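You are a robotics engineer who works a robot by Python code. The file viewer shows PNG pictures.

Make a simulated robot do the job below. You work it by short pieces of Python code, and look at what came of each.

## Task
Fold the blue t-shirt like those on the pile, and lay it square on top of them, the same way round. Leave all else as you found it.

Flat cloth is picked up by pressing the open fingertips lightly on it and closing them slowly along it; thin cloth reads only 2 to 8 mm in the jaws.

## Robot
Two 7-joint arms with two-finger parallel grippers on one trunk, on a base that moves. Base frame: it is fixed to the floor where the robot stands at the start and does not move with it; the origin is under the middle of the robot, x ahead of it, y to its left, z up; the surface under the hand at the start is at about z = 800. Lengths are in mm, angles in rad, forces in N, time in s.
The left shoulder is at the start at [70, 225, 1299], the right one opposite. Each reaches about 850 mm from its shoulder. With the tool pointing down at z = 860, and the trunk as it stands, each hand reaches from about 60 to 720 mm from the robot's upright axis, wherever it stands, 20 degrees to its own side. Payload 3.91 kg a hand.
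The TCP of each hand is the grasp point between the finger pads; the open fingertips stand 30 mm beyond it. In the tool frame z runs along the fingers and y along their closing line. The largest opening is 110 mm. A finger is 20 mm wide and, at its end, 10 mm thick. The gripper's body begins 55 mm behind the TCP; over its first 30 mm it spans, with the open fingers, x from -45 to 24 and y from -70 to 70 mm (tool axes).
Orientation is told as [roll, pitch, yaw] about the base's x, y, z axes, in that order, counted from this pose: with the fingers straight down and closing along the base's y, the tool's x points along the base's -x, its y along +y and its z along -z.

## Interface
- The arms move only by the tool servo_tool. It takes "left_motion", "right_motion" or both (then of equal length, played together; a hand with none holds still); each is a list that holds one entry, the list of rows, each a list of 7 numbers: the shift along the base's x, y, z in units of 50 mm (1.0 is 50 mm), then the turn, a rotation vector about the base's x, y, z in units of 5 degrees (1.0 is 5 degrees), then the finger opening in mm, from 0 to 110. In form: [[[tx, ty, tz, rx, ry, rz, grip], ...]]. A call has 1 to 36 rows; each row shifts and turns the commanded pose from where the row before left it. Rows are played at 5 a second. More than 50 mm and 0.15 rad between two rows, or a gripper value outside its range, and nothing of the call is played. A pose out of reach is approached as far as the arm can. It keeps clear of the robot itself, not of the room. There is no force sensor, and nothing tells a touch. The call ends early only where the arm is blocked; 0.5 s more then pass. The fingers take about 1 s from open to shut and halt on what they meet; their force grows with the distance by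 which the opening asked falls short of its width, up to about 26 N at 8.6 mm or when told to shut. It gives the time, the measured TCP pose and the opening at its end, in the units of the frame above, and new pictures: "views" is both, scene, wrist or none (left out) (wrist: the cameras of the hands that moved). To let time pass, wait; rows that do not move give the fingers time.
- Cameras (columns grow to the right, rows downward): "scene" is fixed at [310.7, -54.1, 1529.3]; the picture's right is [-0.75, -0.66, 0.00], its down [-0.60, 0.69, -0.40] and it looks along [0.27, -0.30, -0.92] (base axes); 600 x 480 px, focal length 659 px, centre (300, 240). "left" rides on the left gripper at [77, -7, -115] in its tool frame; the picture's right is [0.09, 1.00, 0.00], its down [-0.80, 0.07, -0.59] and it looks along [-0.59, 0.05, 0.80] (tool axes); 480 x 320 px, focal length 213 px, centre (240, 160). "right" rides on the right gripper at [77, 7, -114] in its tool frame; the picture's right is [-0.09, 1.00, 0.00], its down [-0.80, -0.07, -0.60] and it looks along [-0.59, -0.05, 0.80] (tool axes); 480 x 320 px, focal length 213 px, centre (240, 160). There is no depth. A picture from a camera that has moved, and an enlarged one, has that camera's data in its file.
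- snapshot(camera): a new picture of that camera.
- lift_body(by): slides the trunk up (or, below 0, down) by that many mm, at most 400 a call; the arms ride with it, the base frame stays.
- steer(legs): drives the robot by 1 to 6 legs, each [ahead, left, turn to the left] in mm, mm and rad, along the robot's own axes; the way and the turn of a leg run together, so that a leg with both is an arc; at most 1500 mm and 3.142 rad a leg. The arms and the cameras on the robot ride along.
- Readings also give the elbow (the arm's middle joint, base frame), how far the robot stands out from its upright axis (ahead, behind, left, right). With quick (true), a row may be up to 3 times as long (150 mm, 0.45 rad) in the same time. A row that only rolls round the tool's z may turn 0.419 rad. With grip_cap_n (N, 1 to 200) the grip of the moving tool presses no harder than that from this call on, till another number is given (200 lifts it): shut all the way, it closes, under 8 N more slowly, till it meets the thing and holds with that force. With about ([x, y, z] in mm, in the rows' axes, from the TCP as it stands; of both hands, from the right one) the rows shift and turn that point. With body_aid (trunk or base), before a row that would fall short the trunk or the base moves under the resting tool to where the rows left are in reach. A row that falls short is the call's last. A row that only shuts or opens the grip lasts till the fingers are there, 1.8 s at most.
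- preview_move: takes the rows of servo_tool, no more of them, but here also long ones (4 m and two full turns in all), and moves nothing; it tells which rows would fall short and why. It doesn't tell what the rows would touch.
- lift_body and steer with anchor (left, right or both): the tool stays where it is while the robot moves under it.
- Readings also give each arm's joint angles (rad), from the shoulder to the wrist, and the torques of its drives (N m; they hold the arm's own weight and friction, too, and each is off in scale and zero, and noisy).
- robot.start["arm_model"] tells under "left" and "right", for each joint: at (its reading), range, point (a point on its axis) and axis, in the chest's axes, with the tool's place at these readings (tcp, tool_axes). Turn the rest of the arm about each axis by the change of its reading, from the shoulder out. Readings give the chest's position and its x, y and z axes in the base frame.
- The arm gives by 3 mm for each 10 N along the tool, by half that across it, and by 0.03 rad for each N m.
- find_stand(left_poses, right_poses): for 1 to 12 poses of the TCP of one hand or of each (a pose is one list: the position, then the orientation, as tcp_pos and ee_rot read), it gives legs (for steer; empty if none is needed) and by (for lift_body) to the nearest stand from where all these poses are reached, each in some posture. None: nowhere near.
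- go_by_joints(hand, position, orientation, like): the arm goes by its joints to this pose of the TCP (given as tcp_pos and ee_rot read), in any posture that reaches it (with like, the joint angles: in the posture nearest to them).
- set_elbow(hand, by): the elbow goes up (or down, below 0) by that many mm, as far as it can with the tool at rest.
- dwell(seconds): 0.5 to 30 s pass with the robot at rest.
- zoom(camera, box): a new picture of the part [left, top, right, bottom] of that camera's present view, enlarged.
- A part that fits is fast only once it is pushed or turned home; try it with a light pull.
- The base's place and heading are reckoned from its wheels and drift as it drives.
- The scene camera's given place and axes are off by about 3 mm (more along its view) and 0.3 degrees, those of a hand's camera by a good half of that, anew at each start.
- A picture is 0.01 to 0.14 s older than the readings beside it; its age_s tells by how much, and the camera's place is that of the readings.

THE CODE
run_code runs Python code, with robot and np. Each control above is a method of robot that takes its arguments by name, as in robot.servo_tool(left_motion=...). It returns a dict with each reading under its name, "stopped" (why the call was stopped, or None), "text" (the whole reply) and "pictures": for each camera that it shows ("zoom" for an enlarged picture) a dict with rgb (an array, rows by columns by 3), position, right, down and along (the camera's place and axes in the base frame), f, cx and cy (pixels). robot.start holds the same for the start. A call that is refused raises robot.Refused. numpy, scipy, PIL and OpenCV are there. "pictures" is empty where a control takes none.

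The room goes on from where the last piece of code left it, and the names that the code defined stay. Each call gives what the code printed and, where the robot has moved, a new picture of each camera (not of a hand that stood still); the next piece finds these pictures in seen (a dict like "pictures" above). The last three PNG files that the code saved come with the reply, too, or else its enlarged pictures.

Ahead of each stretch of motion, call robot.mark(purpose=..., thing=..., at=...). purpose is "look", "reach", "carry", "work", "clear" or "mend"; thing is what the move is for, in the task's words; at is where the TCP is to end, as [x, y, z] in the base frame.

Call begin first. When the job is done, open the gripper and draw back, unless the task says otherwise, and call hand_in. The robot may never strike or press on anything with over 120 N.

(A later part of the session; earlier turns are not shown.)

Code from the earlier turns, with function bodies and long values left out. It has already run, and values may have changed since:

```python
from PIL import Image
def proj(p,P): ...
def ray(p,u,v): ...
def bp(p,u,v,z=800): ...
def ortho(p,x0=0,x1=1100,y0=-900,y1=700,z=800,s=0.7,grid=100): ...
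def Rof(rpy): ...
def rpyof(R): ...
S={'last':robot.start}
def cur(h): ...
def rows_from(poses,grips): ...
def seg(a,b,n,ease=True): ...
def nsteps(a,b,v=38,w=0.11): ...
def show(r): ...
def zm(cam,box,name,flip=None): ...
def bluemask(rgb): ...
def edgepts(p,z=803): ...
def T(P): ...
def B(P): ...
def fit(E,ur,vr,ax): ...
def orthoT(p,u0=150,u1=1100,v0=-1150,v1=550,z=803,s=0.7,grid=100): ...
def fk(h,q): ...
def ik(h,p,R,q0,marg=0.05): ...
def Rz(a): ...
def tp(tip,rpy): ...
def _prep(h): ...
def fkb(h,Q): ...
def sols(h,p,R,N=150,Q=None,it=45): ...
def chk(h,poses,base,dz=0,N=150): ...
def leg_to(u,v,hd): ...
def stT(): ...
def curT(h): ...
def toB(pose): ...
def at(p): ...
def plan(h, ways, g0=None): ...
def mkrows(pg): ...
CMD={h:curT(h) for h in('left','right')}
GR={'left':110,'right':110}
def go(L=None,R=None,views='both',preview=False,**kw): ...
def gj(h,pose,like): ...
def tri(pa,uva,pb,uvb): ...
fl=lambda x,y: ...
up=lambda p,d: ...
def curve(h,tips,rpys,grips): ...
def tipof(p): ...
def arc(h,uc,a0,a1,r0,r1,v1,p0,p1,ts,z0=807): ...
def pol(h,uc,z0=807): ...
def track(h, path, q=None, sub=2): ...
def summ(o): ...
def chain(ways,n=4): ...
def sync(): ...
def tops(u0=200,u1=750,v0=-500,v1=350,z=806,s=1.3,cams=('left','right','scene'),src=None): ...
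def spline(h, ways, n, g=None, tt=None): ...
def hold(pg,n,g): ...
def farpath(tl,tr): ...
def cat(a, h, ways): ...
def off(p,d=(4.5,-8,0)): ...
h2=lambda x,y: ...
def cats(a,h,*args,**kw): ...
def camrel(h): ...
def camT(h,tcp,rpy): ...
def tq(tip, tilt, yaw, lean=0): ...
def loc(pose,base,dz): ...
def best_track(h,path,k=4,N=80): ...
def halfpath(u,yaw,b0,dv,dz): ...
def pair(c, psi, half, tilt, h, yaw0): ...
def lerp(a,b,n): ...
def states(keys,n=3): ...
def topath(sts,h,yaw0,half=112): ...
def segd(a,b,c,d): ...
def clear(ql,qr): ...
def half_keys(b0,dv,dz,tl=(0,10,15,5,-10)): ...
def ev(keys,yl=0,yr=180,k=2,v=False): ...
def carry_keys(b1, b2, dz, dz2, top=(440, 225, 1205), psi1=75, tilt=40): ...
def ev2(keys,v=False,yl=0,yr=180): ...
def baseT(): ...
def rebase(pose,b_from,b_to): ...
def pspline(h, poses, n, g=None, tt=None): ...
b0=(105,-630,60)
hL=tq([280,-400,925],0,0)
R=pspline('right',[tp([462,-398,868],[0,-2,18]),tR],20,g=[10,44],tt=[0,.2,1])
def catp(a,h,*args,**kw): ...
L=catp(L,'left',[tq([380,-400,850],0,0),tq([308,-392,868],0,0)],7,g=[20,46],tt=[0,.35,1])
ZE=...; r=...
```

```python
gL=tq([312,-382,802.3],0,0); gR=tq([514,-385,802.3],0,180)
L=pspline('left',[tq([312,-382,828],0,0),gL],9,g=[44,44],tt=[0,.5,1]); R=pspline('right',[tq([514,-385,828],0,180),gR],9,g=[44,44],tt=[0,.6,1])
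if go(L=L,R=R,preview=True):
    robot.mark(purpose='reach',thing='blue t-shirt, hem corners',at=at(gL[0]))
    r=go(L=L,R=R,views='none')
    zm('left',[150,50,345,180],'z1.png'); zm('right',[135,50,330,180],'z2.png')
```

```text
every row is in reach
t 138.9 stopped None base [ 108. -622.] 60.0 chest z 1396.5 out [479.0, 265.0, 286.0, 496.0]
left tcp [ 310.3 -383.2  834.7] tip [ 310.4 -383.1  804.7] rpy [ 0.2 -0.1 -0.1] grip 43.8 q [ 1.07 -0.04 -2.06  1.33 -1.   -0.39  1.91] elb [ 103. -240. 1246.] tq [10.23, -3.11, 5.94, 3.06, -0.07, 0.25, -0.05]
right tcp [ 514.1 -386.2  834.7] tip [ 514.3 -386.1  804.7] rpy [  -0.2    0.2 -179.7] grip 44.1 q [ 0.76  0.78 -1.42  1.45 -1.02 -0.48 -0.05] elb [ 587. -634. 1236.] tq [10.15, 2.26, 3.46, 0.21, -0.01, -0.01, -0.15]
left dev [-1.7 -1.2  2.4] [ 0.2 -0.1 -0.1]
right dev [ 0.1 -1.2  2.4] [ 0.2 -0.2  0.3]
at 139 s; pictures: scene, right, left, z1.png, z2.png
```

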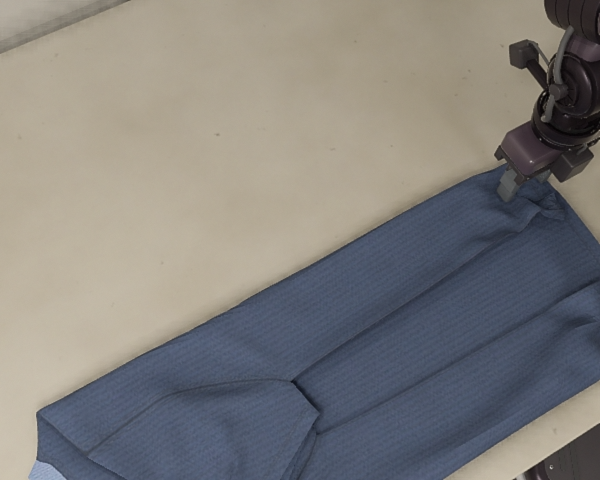

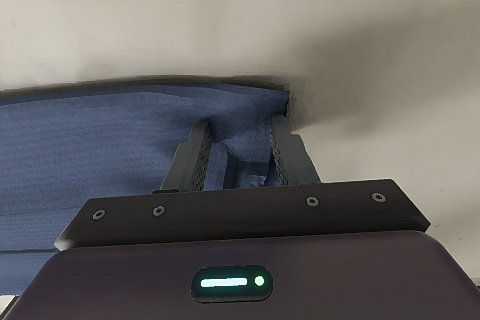

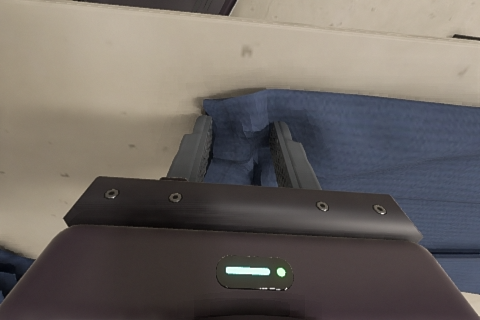

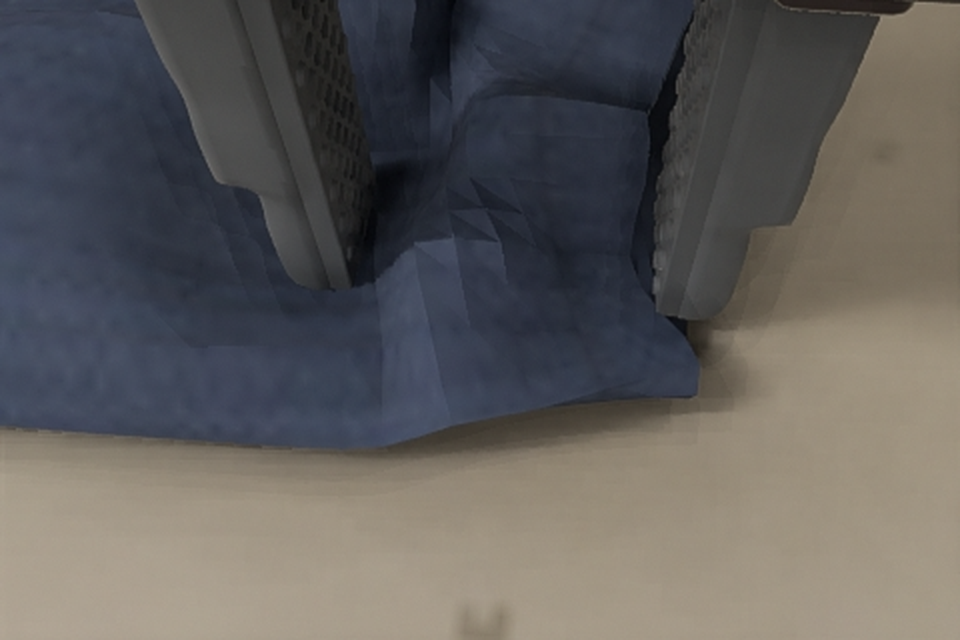

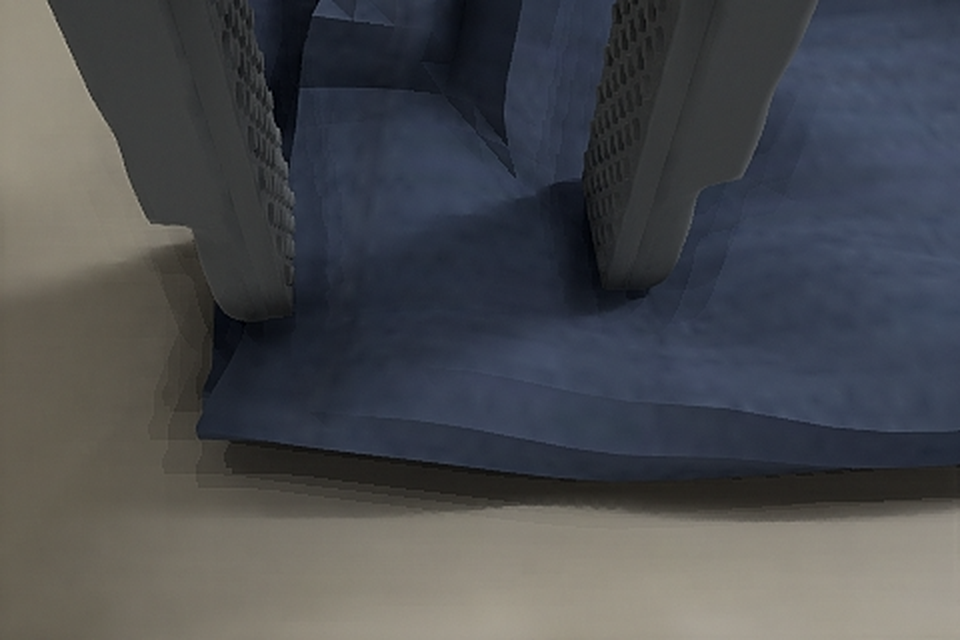

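```python
L=pspline('left',[tq([312,-382,801.5],2.5,0),tq([312,-365,802],4,0)],11,g=[44,0],tt=[0,.1,1]); R=pspline('right',[tq([514,-385,802],1,180),tq([514,-366,802.3],2,180)],11,g=[44,0],tt=[0,.1,1])
L=hold(L,2,0);R=hold(R,2,0)
robot.mark(purpose='work',thing='blue t-shirt, pinch the hem corners',at=at(L[0][-1][0]))
r=go(L=L,R=R,views='none'); zm('left',[150,50,345,180],'z1.png'); zm('right',[135,50,330,180],'z2.png')
```

```text
t 141.7 stopped None base [ 108. -622.] 60.0 chest z 1396.5 out [485.0, 265.0, 285.0, 490.0]
left tcp [ 313.3 -370.6  834.7] tip [ 313.3 -368.5  804.8] rpy [ 4.1 -0.1 -0.1] grip 7.9 q [ 1.07 -0.06 -2.07  1.32 -1.02 -0.44  1.93] elb [ 108. -243. 1246.] tq [11.12, -1.47, 4.78, 1.41, -0.35, -0.22, -0.03]
right tcp [ 514.2 -369.6  834.9] tip [ 514.3 -368.6  804.9] rpy [  -1.9    0.2 -179.9] grip 3.8 q [ 0.77  0.75 -1.41  1.42 -1.   -0.48 -0.06] elb [ 587. -629. 1233.] tq [11.24, 2.44, 4.18, 0.37, 0.4, -0.14, -0.21]
left dev [ 1.3 -3.5  2.8] [ 0.1 -0.1 -0.1]
right dev [ 0.2 -2.5  2.6] [-0.1 -0.2  0.1]
at 142 s; pictures: scene, right, left, z1.png, z2.png
```

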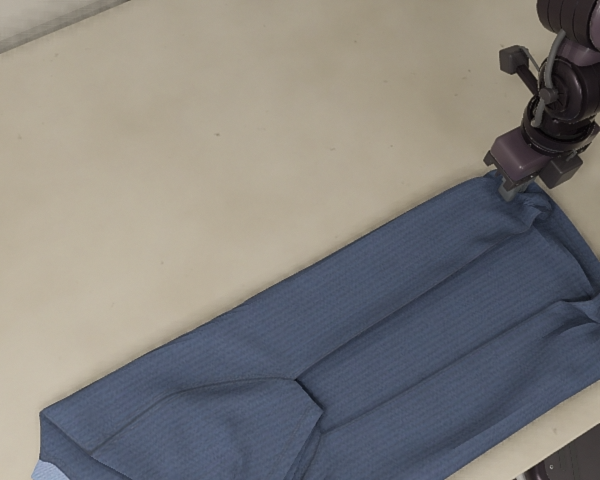

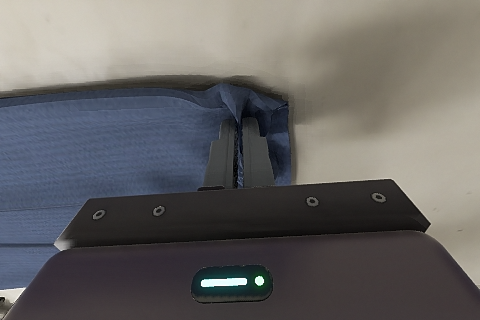

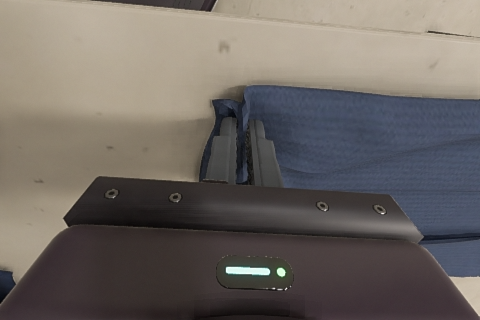

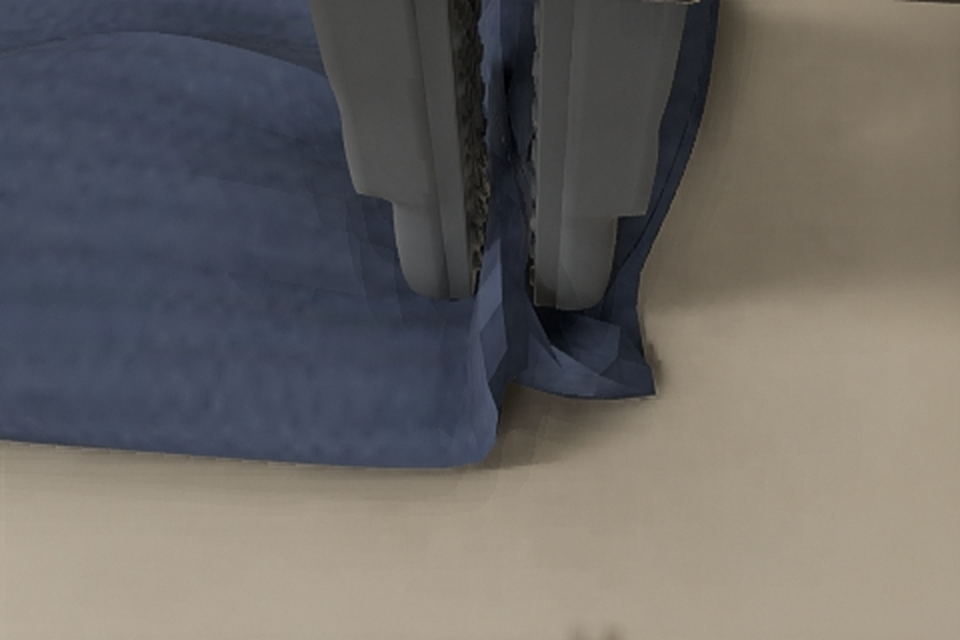

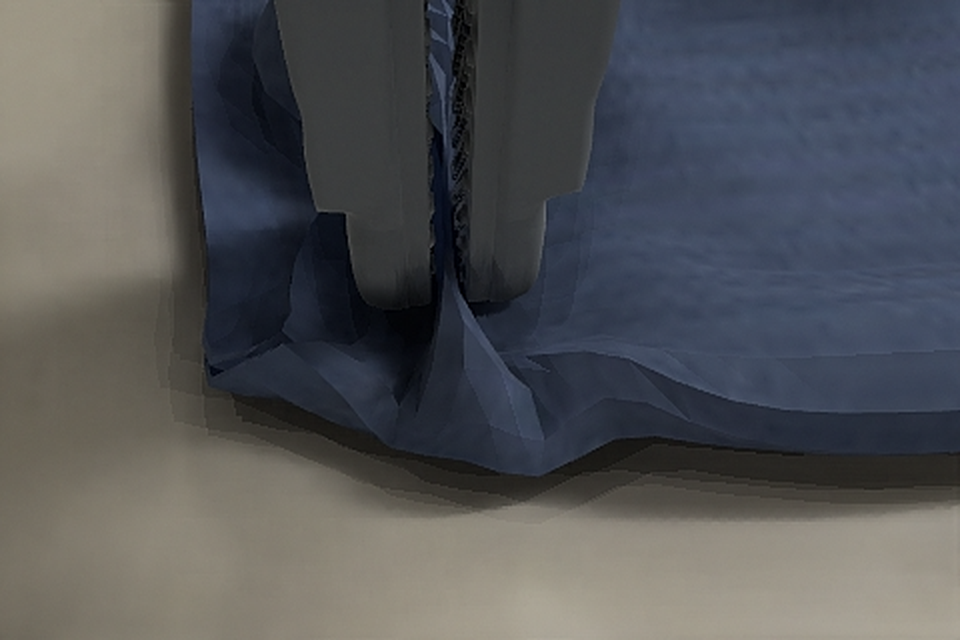

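```python
tt=[0,.35,.7,1]
L=pspline('left',[tq([312,-358,860],4,0),tq([312,-328,925],8,0),tq([312,-293,971],10,0)],11,tt=tt); R=pspline('right',[tq([516,-358,860],3,180),tq([516,-328,925],8,180),tq([516,-293,971],10,180)],11,tt=tt)
if go(L=L,R=R,preview=True):
    robot.mark(purpose='work',thing='blue t-shirt, fold the hem up to the shoulders',at=at(L[0][-1][0]))
    r=go(L=L,R=R,views='both'); zm('scene',[350,80,600,280],'z1.png')
```

```text
every row is in reach
t 144.4 stopped None base [ 108. -622.] 60.0 chest z 1394.5 out [535.0, 265.0, 289.0, 512.0]
left tcp [ 312.6 -300.8 1001.6] tip [ 312.5 -295.5  972.1] rpy [10.1  0.2 -0.1] grip 7.8 q [ 1.57  0.04 -2.01  1.73 -1.24 -0.22  2.22] elb [ 107. -191. 1386.] tq [14.18, 0.06, 7.95, 1.22, -0.42, 0.04, -0.08]
right tcp [ 516.8 -299.8 1000.5] tip [ 516.8 -294.5  971. ] rpy [-10.1  -0.1 179.8] grip 3.8 q [ 1.    0.83 -1.26  1.71 -1.31 -0.43  0.21] elb [ 612. -618. 1285.] tq [13.94, 2.37, 6.82, 0.42, 0.38, -0.3, -0.23]
left dev [ 0.6 -2.6  1.1] [ 0.1  0.2 -0.1]
right dev [ 0.8 -1.6 -0. ] [ 0.1  0.1 -0.2]
at 145 s; pictures: scene, right, left, z1.png
```

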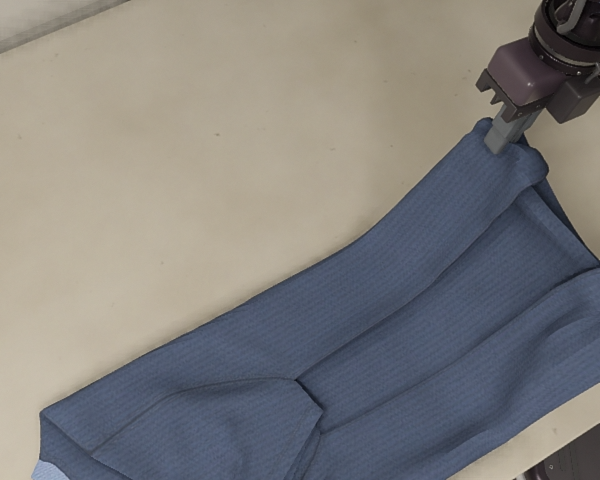

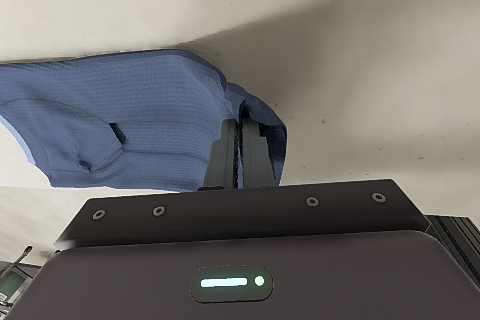

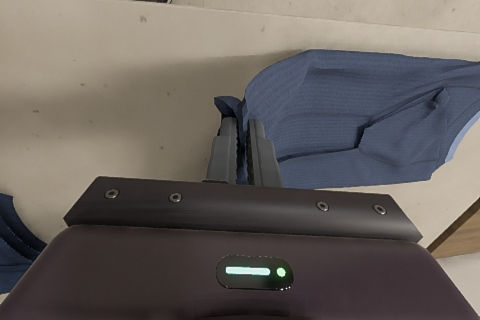

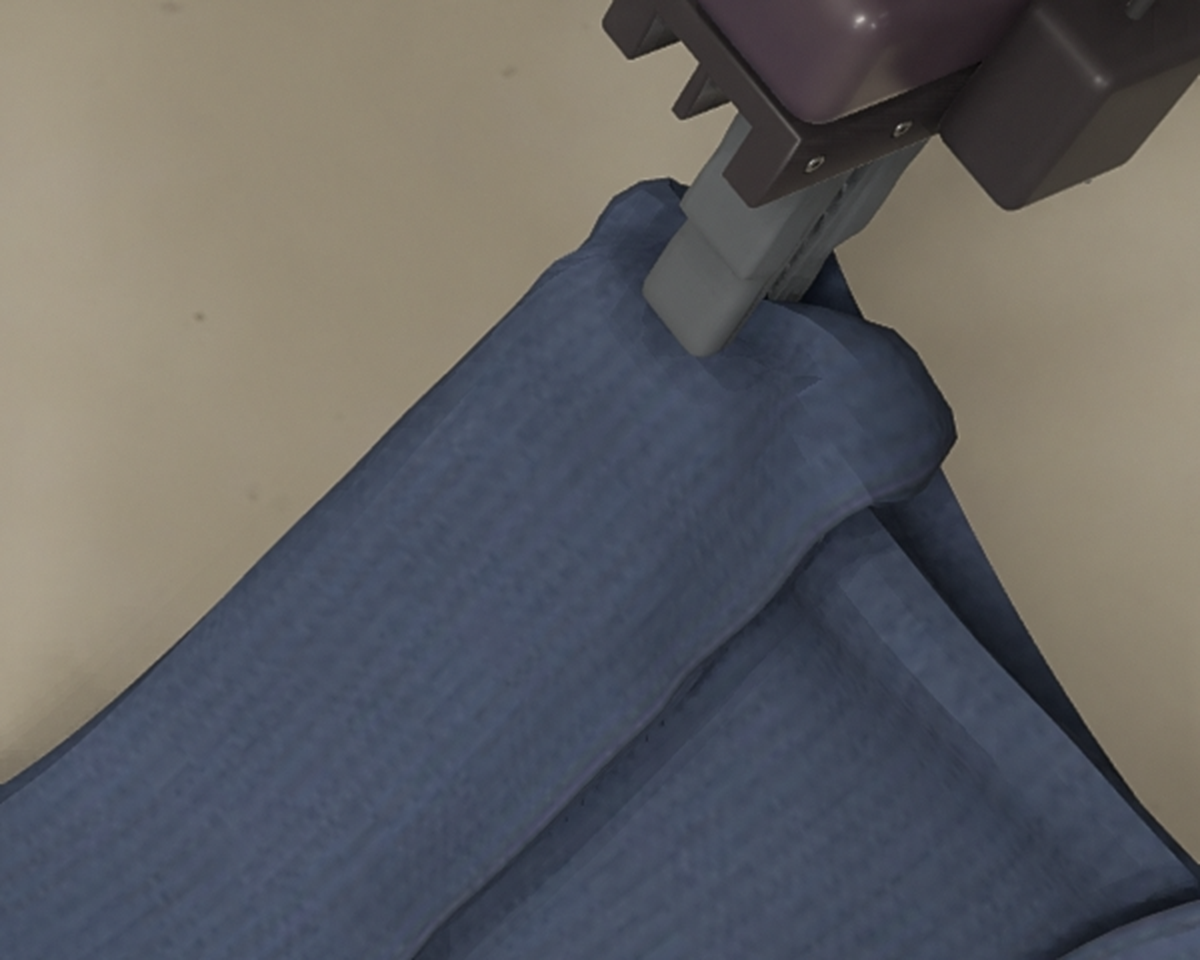

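```python
bn=baseT()
robot.mark(purpose='work',thing='blue t-shirt, fold the hem up to the shoulders',at=at([312,100,1001]))
r=robot.steer(legs=[leg_to(bn[0],bn[1]+398,bn[2])]); S['last']=r; stT(); sync()
Q=tops(u0=230,u1=620,v0=-250,v1=320,z=812,s=1.8)
```

```text
t 148.4 stopped None base [ 103.7 -220.1] 60.3 chest z 1395.5 out [536.0, 265.0, 289.0, 511.0]
left tcp [ 309.6  103.3 1001.1] tip [309.5 108.4 971.5] rpy [9.9 0.2 0.4] grip 7.8 q [ 1.56  0.04 -2.01  1.74 -1.24 -0.22  2.22] elb [ 100.  211. 1386.] tq [13.68, -0.26, 8.21, 0.87, -0.4, -0.04, 0.0]
right tcp [514.5 105.4 999.6] tip [514.4 110.6 970.1] rpy [ -10.    -0.1 -179.6] grip 3.8 q [ 1.    0.83 -1.26  1.71 -1.31 -0.43  0.21] elb [ 613. -213. 1285.] tq [14.03, 2.31, 6.97, 0.71, 0.38, -0.23, -0.17]
at 148 s; pictures: scene, right, left, t_left.png, t_right.png, t_scene.png
```

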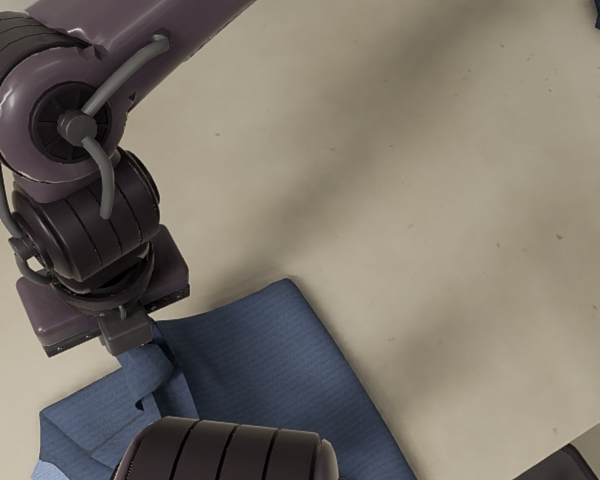

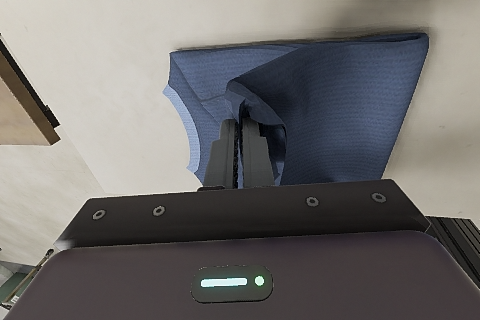

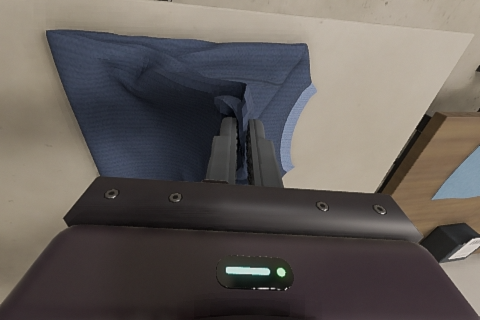

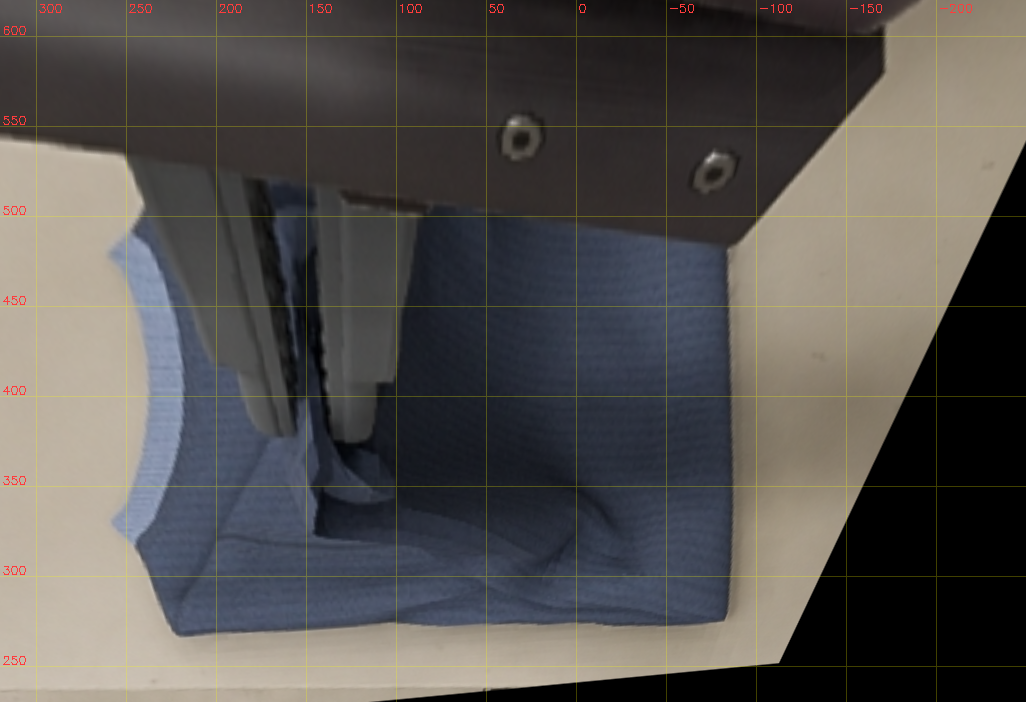

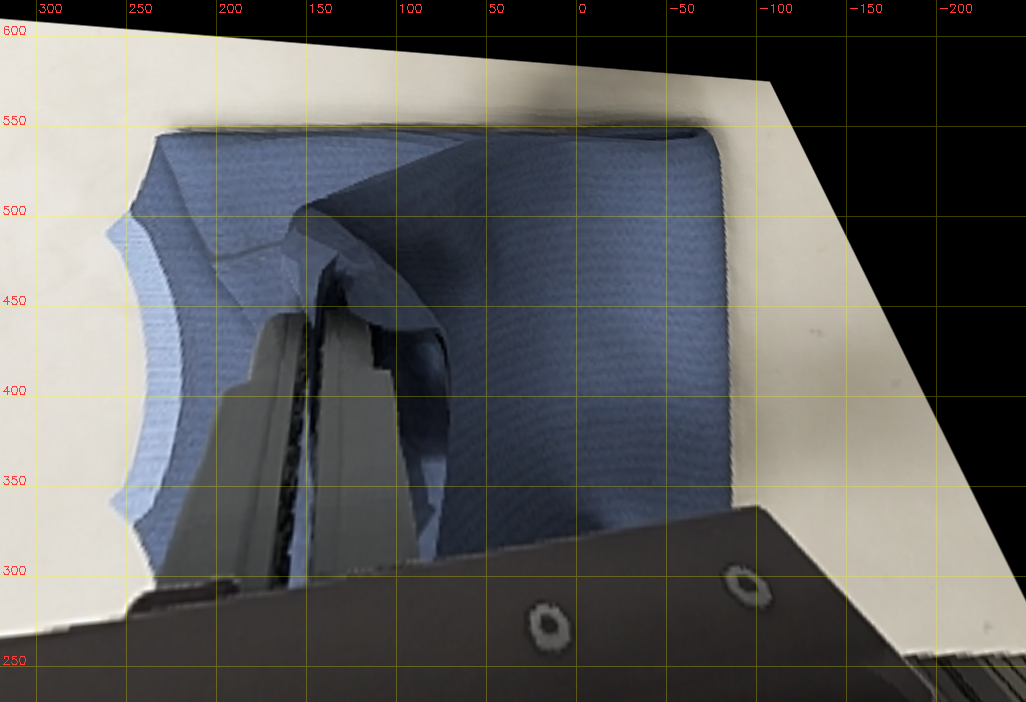

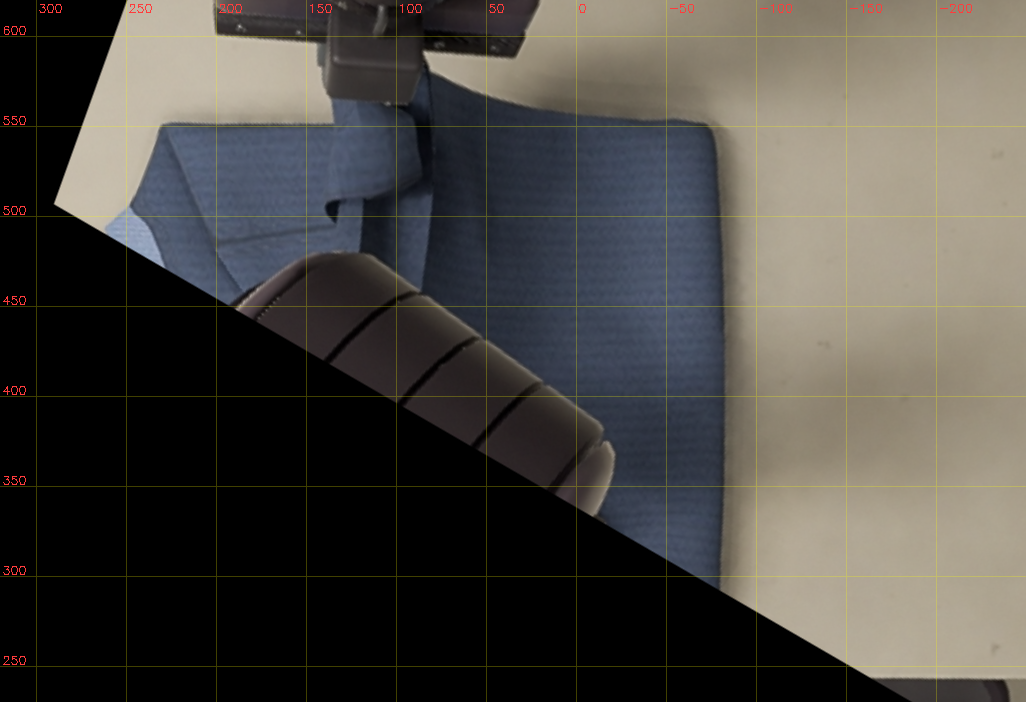

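```python
def both(ways,n,uL=310,uR=514,tt=None,g=None):
    return (pspline('left',[tq([uL,v,z],t,0) for v,z,t in ways],n,g=g,tt=tt),pspline('right',[tq([uR,v,z],t,180) for v,z,t in ways],n,g=g,tt=tt))
for ways in([(45,1030,0),(-40,1060,-10),(-120,1052,-20)],[(45,1030,5),(-40,1060,0),(-120,1052,-8)],[(45,1030,-5),(-40,1060,-20),(-120,1052,-32)]):
    L,R=both(ways,12); go(L=L,R=R,preview=True)
    print(summ(track('left',[(p,baseT(),98) for p in L[0]]))); print(summ(track('right',[(p,baseT(),98) for p in R[0]])))
```

```text
every row is in reach
0.35(5) 0.36(5) 0.38(2) 0.38(2) 0.38(2) 0.39(2) 0.38(2) 0.38(2) 0.37(2) 0.36(2) 0.35(2) 0.34(2) 0.33(2)
0.29(5) 0.36(5) 0.42(5) 0.38(5) 0.34(5) 0.31(5) 0.27(5) 0.23(5) 0.20(5) 0.17(5) 0.14(5) 0.12(5) 0.10(5)
left hand would fall short: row 12 (row 12: the arm would meet the robot's body; short by 15.0 mm and 0.035 rad; the last pose is in reach with the trunk moved by -350.0 mm; with body_aid the robot looks for a place from which the rows are in reach)
0.35(5) 0.35(5) 0.35(2) 0.34(2) 0.33(2) 0.31(2) 0.29(2) 0.26(2) 0.23(2) 0.21(2) 0.19(2) 0.17(2) 0.16(2)
0.29(5) 0.37(5) 0.43(5) 0.40(5) 0.37(5) 0.34(5) 0.30(5) 0.26(5) 0.22(5) 0.18(5) 0.14(5) 0.11(5) 0.08(5)
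every row is in reach
0.35(5) 0.37(5) 0.39(5) 0.42(5) 0.44(2) 0.46(2) 0.47(2) 0.48(2) 0.48(2) 0.48(2) 0.48(2) 0.47(2) 0.46(2)
0.29(5) 0.34(5) 0.40(5) 0.36(5) 0.32(5) 0.28(5) 0.24(5) 0.21(5) 0.17(5) 0.15(5) 0.13(5) 0.11(5) 0.10(5)
at 148 s; pictures: scene
```

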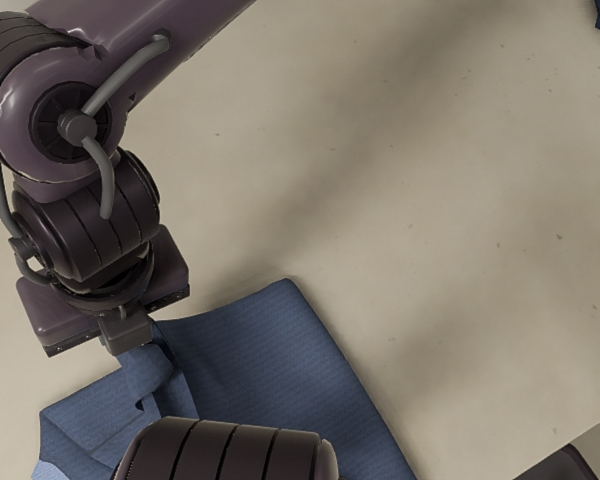

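```python
L,R=both([(45,1028,-5),(-40,1064,-18),(-128,1048,-28)],13)
if go(L=L,R=R,preview=True):
    robot.mark(purpose='mend',thing='blue t-shirt, place of the cross fold',at=at(L[0][-1][0]))
    r=go(L=L,R=R,views='none')
    Q=tops(u0=230,u1=620,v0=-250,v1=320,z=808,s=1.6,cams=('left','right'))
```

```text
every row is in reach
t 151.6 stopped None base [ 103.7 -220. ] 60.3 chest z 1395.7 out [440.0, 265.0, 281.0, 520.0]
left tcp [ 309.1 -115.2 1074.4] tip [ 309.1 -129.1 1047.8] rpy [-27.6  -0.1   0. ] grip 7.1 q [ 1.44  0.03 -1.76  1.94 -1.07  0.13  2.42] elb [ 102.  204. 1354.] tq [11.27, -0.32, 9.14, 2.24, 0.75, 0.52, -0.16]
right tcp [ 514.1 -115.5 1074.8] tip [ 514.1 -129.4 1048.3] rpy [ 27.8   0.  179.9] grip 3.8 q [ 2.02  0.84 -2.43  2.13 -1.38  0.27  0.6 ] elb [ 624. -208. 1473.] tq [12.36, -3.12, 4.14, -2.2, -1.01, 0.08, -0.17]
left dev [-0.9 -1.3 -0.1] [ 0.4 -0.1  0. ]
right dev [ 0.1 -1.5  0.3] [ 0.2 -0.  -0.1]
at 152 s; pictures: scene, right, left, t_left.png, t_right.png
```

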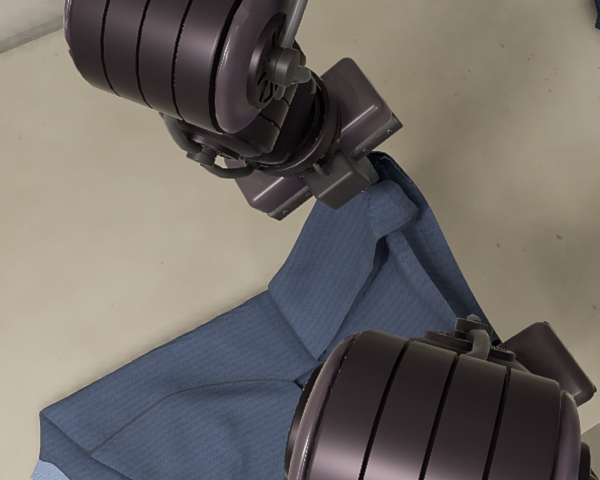

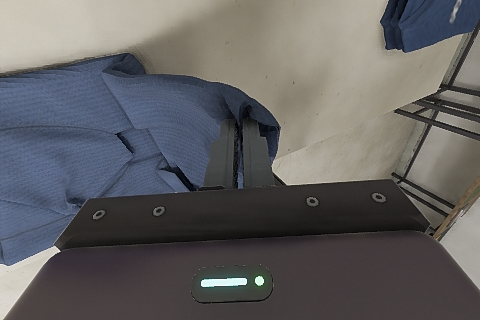

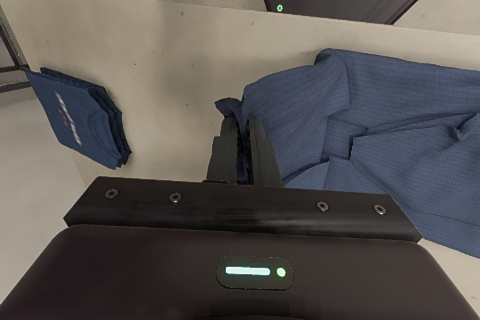

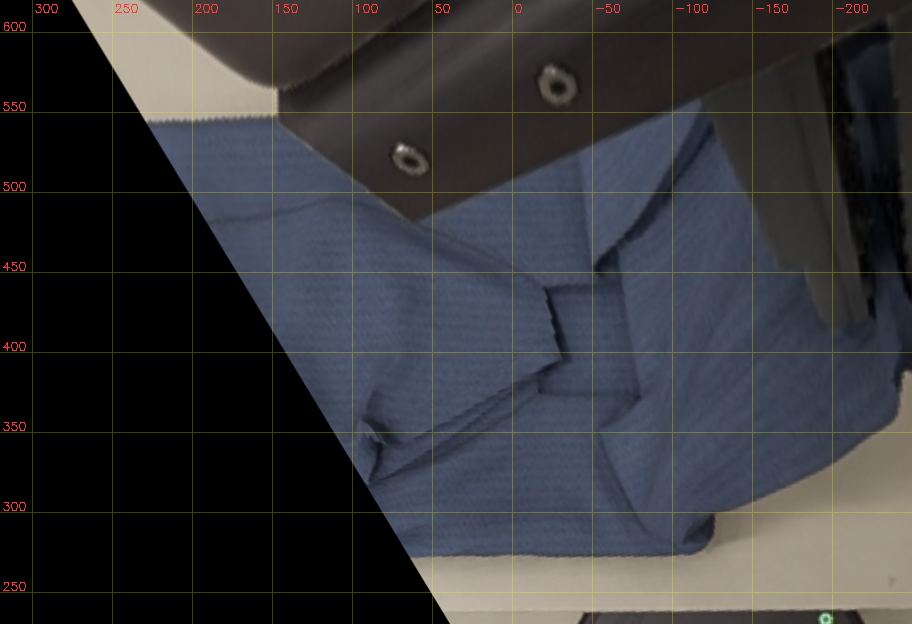

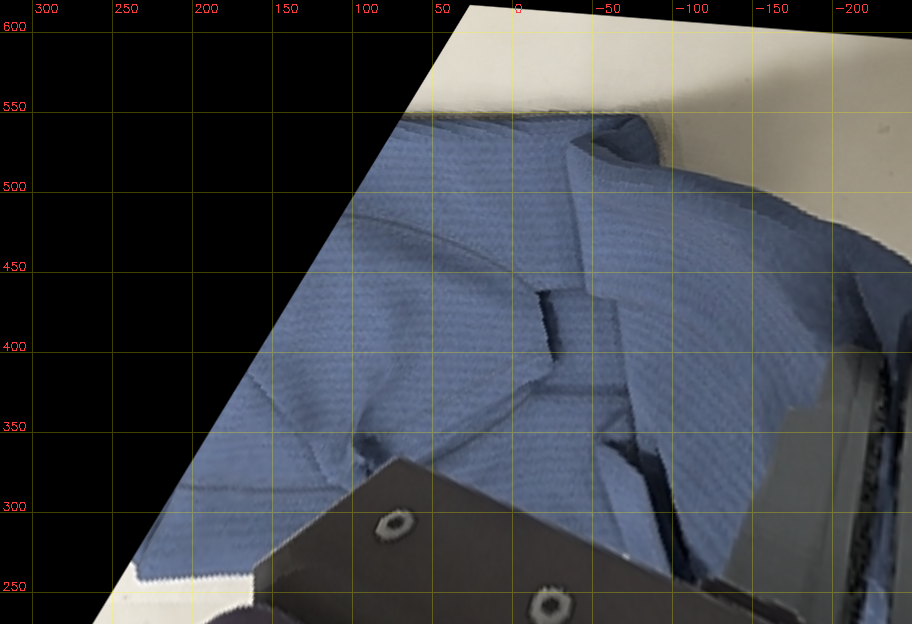

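```python
zm('left',[255,30,405,130],'z1.png'); zm('right',[70,35,220,135],'z2.png')
L=pspline('left',[tq([310,-150,1082],-30,0)],4); R=pspline('right',[tq([514,-150,1090],-30,180)],4); go(L=L,R=R,preview=True)
Image.open('z1.png').save('z1.png');Image.open('z2.png').save('z2.png')
```

```text
every row is in reach
at 152 s; pictures: scene, z1.png, z2.png
```

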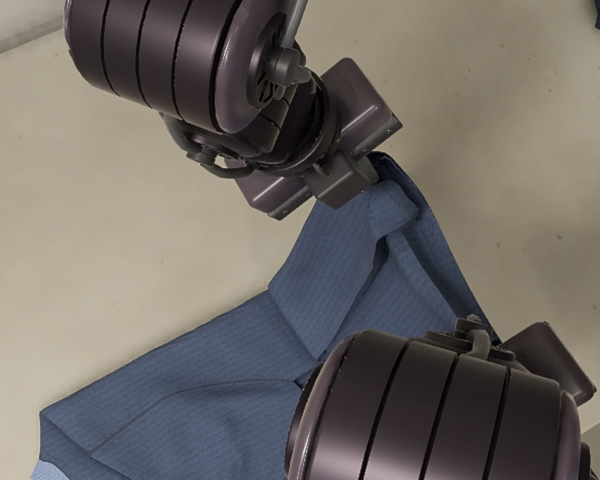

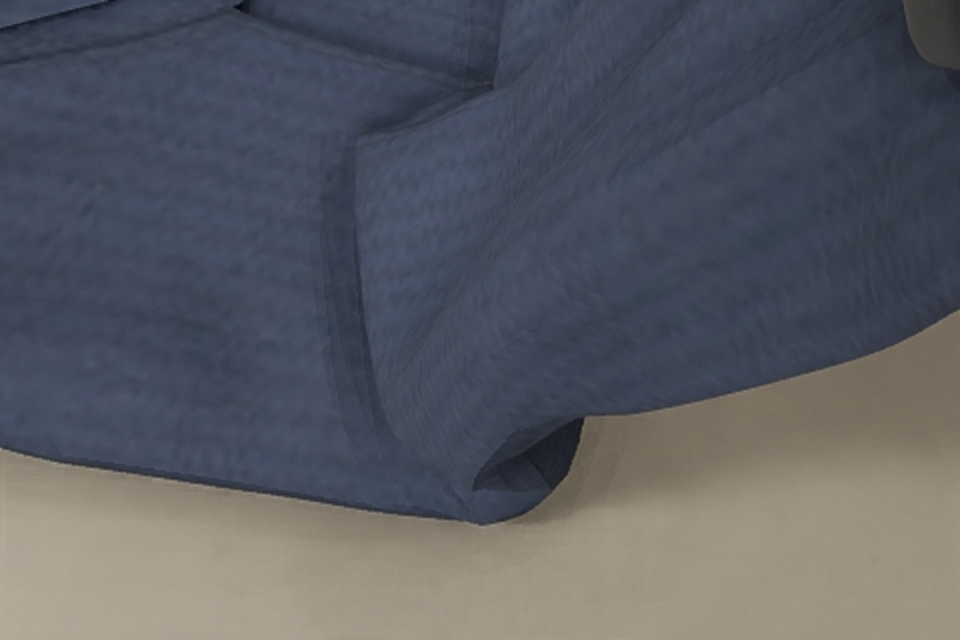

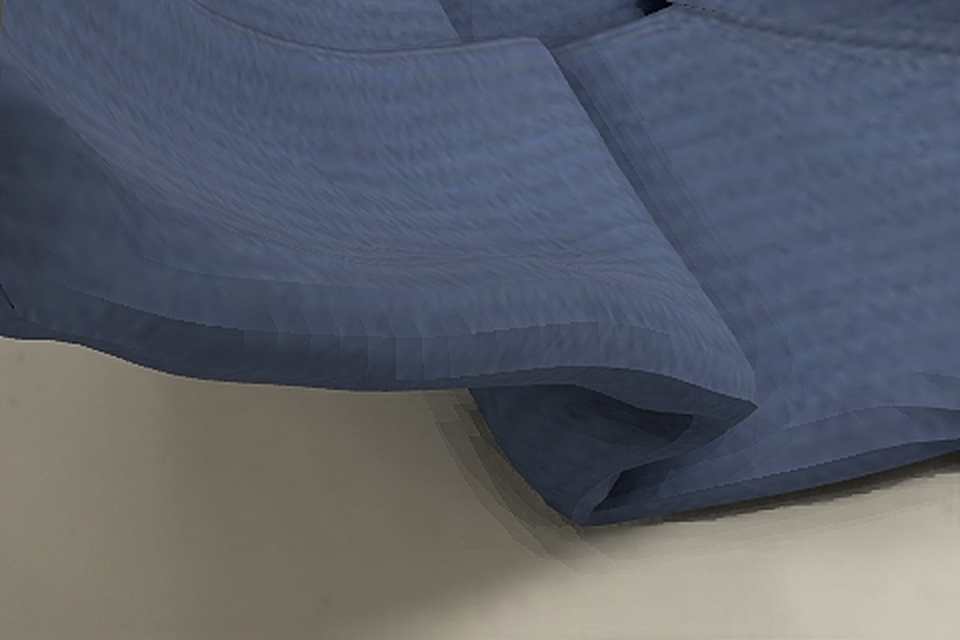

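```python
L=pspline('left',[tq([310,-158,1080],-30,0)],5); R=pspline('right',[tq([514,-160,1090],-30,180)],5)
if go(L=L,R=R,preview=True):
    robot.mark(purpose='mend',thing='blue t-shirt, place of the cross fold',at=at(L[0][-1][0]))
    r=go(L=L,R=R,views='none')
    Q=tops(u0=230,u1=620,v0=-250,v1=320,z=808,s=1.6,cams=('left','right')); zm('right',[50,25,230,145],'z2.png')
```

```text
every row is in reach
t 153.6 stopped None base [ 103.7 -220. ] 60.3 chest z 1396.6 out [440.0, 265.0, 278.0, 535.0]
left tcp [ 309.5 -143.4 1105.9] tip [ 309.4 -158.3 1079.9] rpy [-29.9   0.2  -0. ] grip 7.1 q [ 1.45 -0.01 -1.69  1.98 -1.1   0.16  2.51] elb [ 116.  198. 1357.] tq [10.3, -0.4, 9.38, 1.76, 0.74, 0.56, -0.1]
right tcp [ 514.3 -148.5 1116.5] tip [ 514.3 -163.4 1090.5] rpy [ 29.9   0.1 179.8] grip 3.8 q [ 2.21  0.9  -2.51  2.26 -1.45  0.35  0.59] elb [ 620. -237. 1498.] tq [10.7, -5.06, 3.89, -2.91, -1.07, 0.24, -0.19]
left dev [-0.5 -0.4 -0.1] [ 0.1  0.2 -0. ]
right dev [ 0.3 -3.5  0.5] [ 0.1 -0.1 -0.2]
at 154 s; pictures: scene, right, left, t_left.png, t_right.png, z2.png
```

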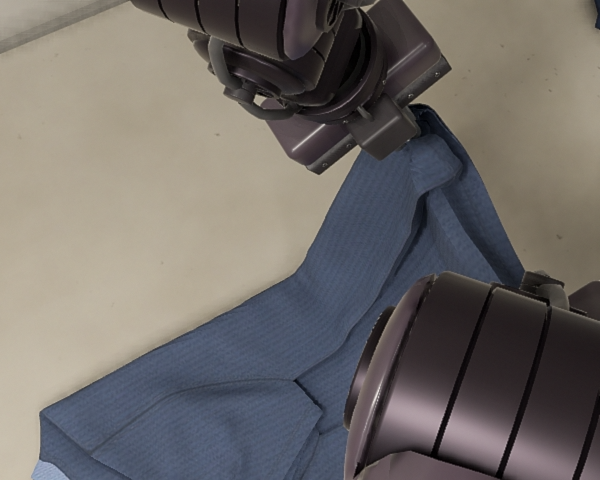

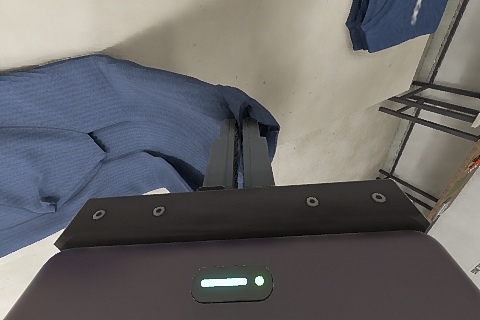

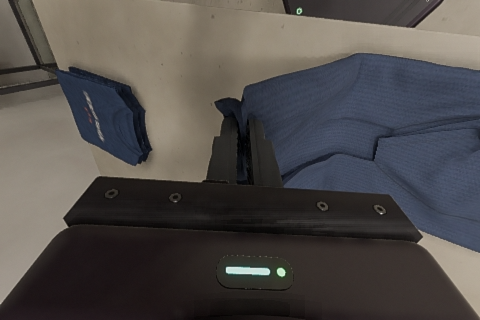

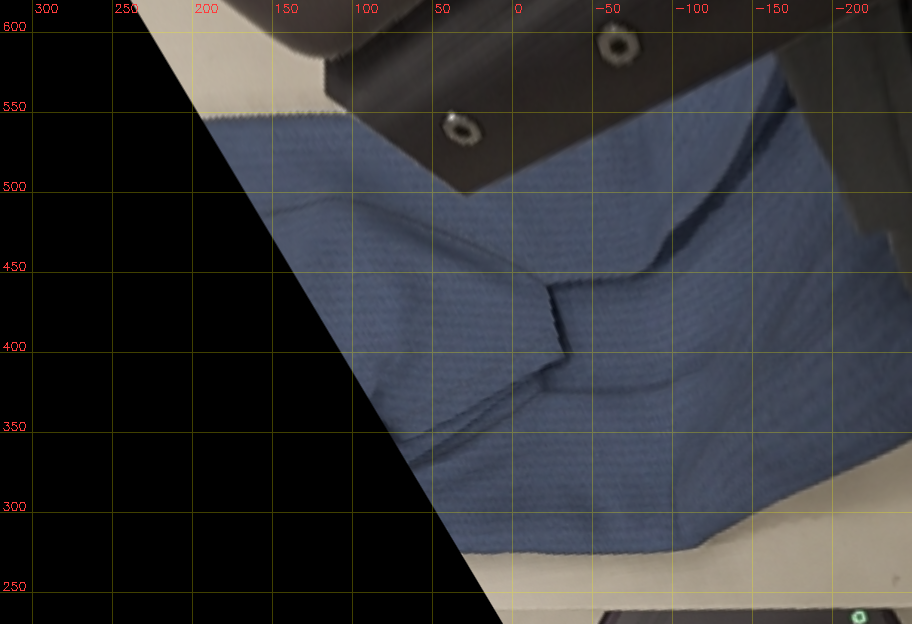

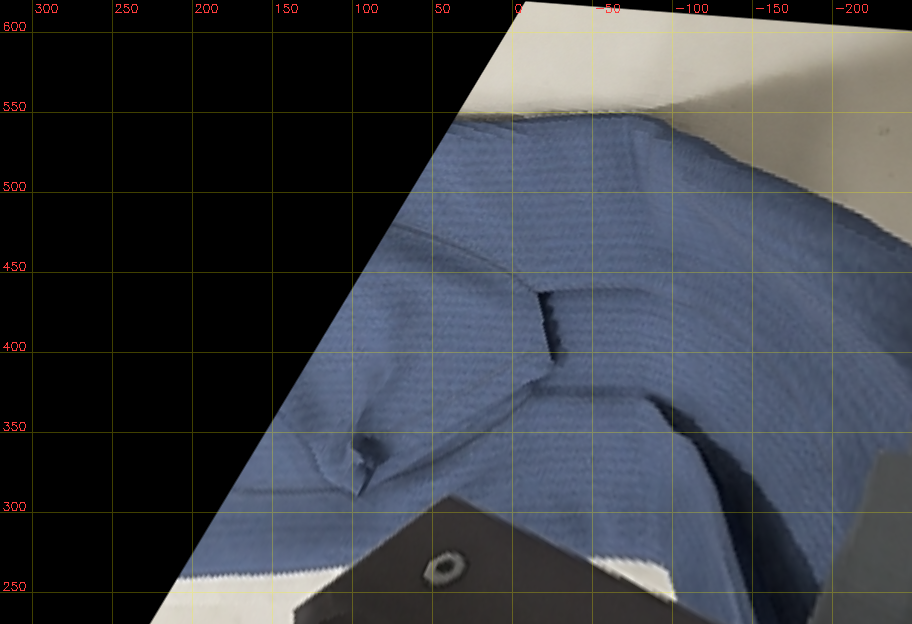

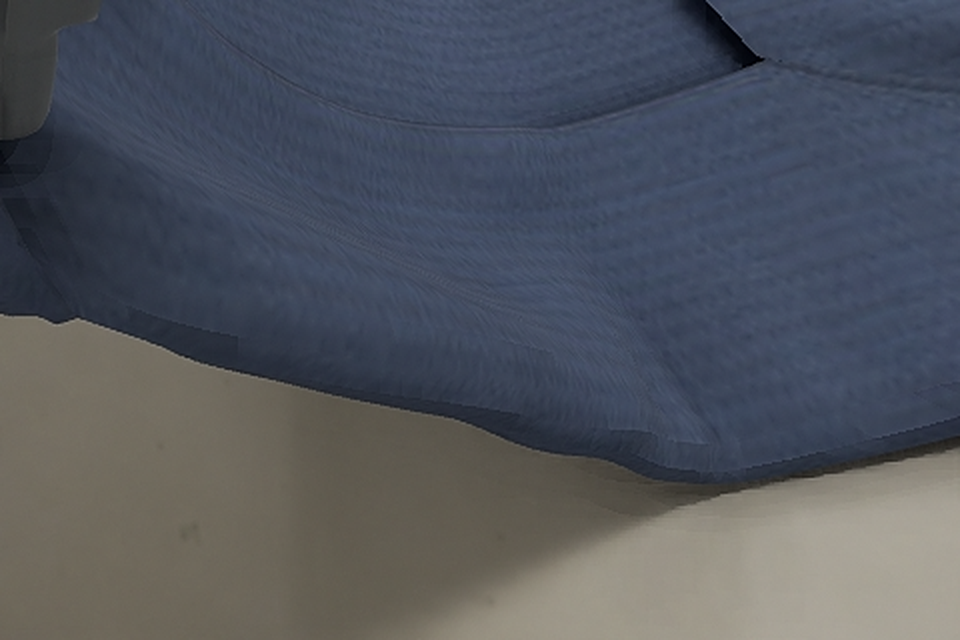

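```python
ok=False
for vb,tb in((-195,-30),(-185,-30),(-175,-28)):
    L1,R1=both([(vb,1035,tb)],6)
    if go(L=L1,R=R1,preview=True): ok=True;break
if ok:
    ways=[(-120,1050,-20),(-50,1042,-10),(20,1010,-5),(84,955,-5)]
    L=catp(L1,'left',[tq([310,v,z],t,0) for v,z,t in ways],14); R=catp(R1,'right',[tq([515,v-3,z-2],t,180) for v,z,t in ways],14)
    if go(L=L,R=R,preview=True):
        robot.mark(purpose='work',thing='blue t-shirt, fold the hem up to the shoulders',at=at(L[0][-1][0]))
        r=go(L=L,R=R,views='none'); Q=tops(u0=230,u1=620,v0=-250,v1=320,z=812,s=1.6)
```

```text
every row is in reach
every row is in reach
t 155.0 stopped None base [ 103.7 -220. ] 60.3 chest z 1396.6 out [440.0, 265.0, 279.0, 538.0]
left tcp [ 310.6 -153.5 1094.8] tip [ 310.5 -168.4 1068.8] rpy [-29.9   0.2  -0. ] grip 7.1 q [ 1.43 -0.04 -1.71  1.96 -1.08  0.13  2.51] elb [ 118.  194. 1351.] tq [10.61, -0.36, 9.03, 2.09, 0.87, 0.44, -0.05]
right tcp [ 513.7 -158.  1100.7] tip [ 513.7 -172.9 1074.7] rpy [ 29.9   0.2 179.8] grip 3.8 q [ 2.17  0.92 -2.54  2.27 -1.42  0.3   0.6 ] elb [ 621. -242. 1490.] tq [10.26, -5.44, 4.06, -2.13, -0.97, 0.26, -0.12]
left dev [   0.6 -240.1  109.9] [-24.9   0.2   0. ]
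right dev [  -1.3 -241.6  117.8] [-24.9  -0.1  -0.3]
at 155 s; pictures: scene, right, left, t_left.png, t_right.png, t_scene.png
```

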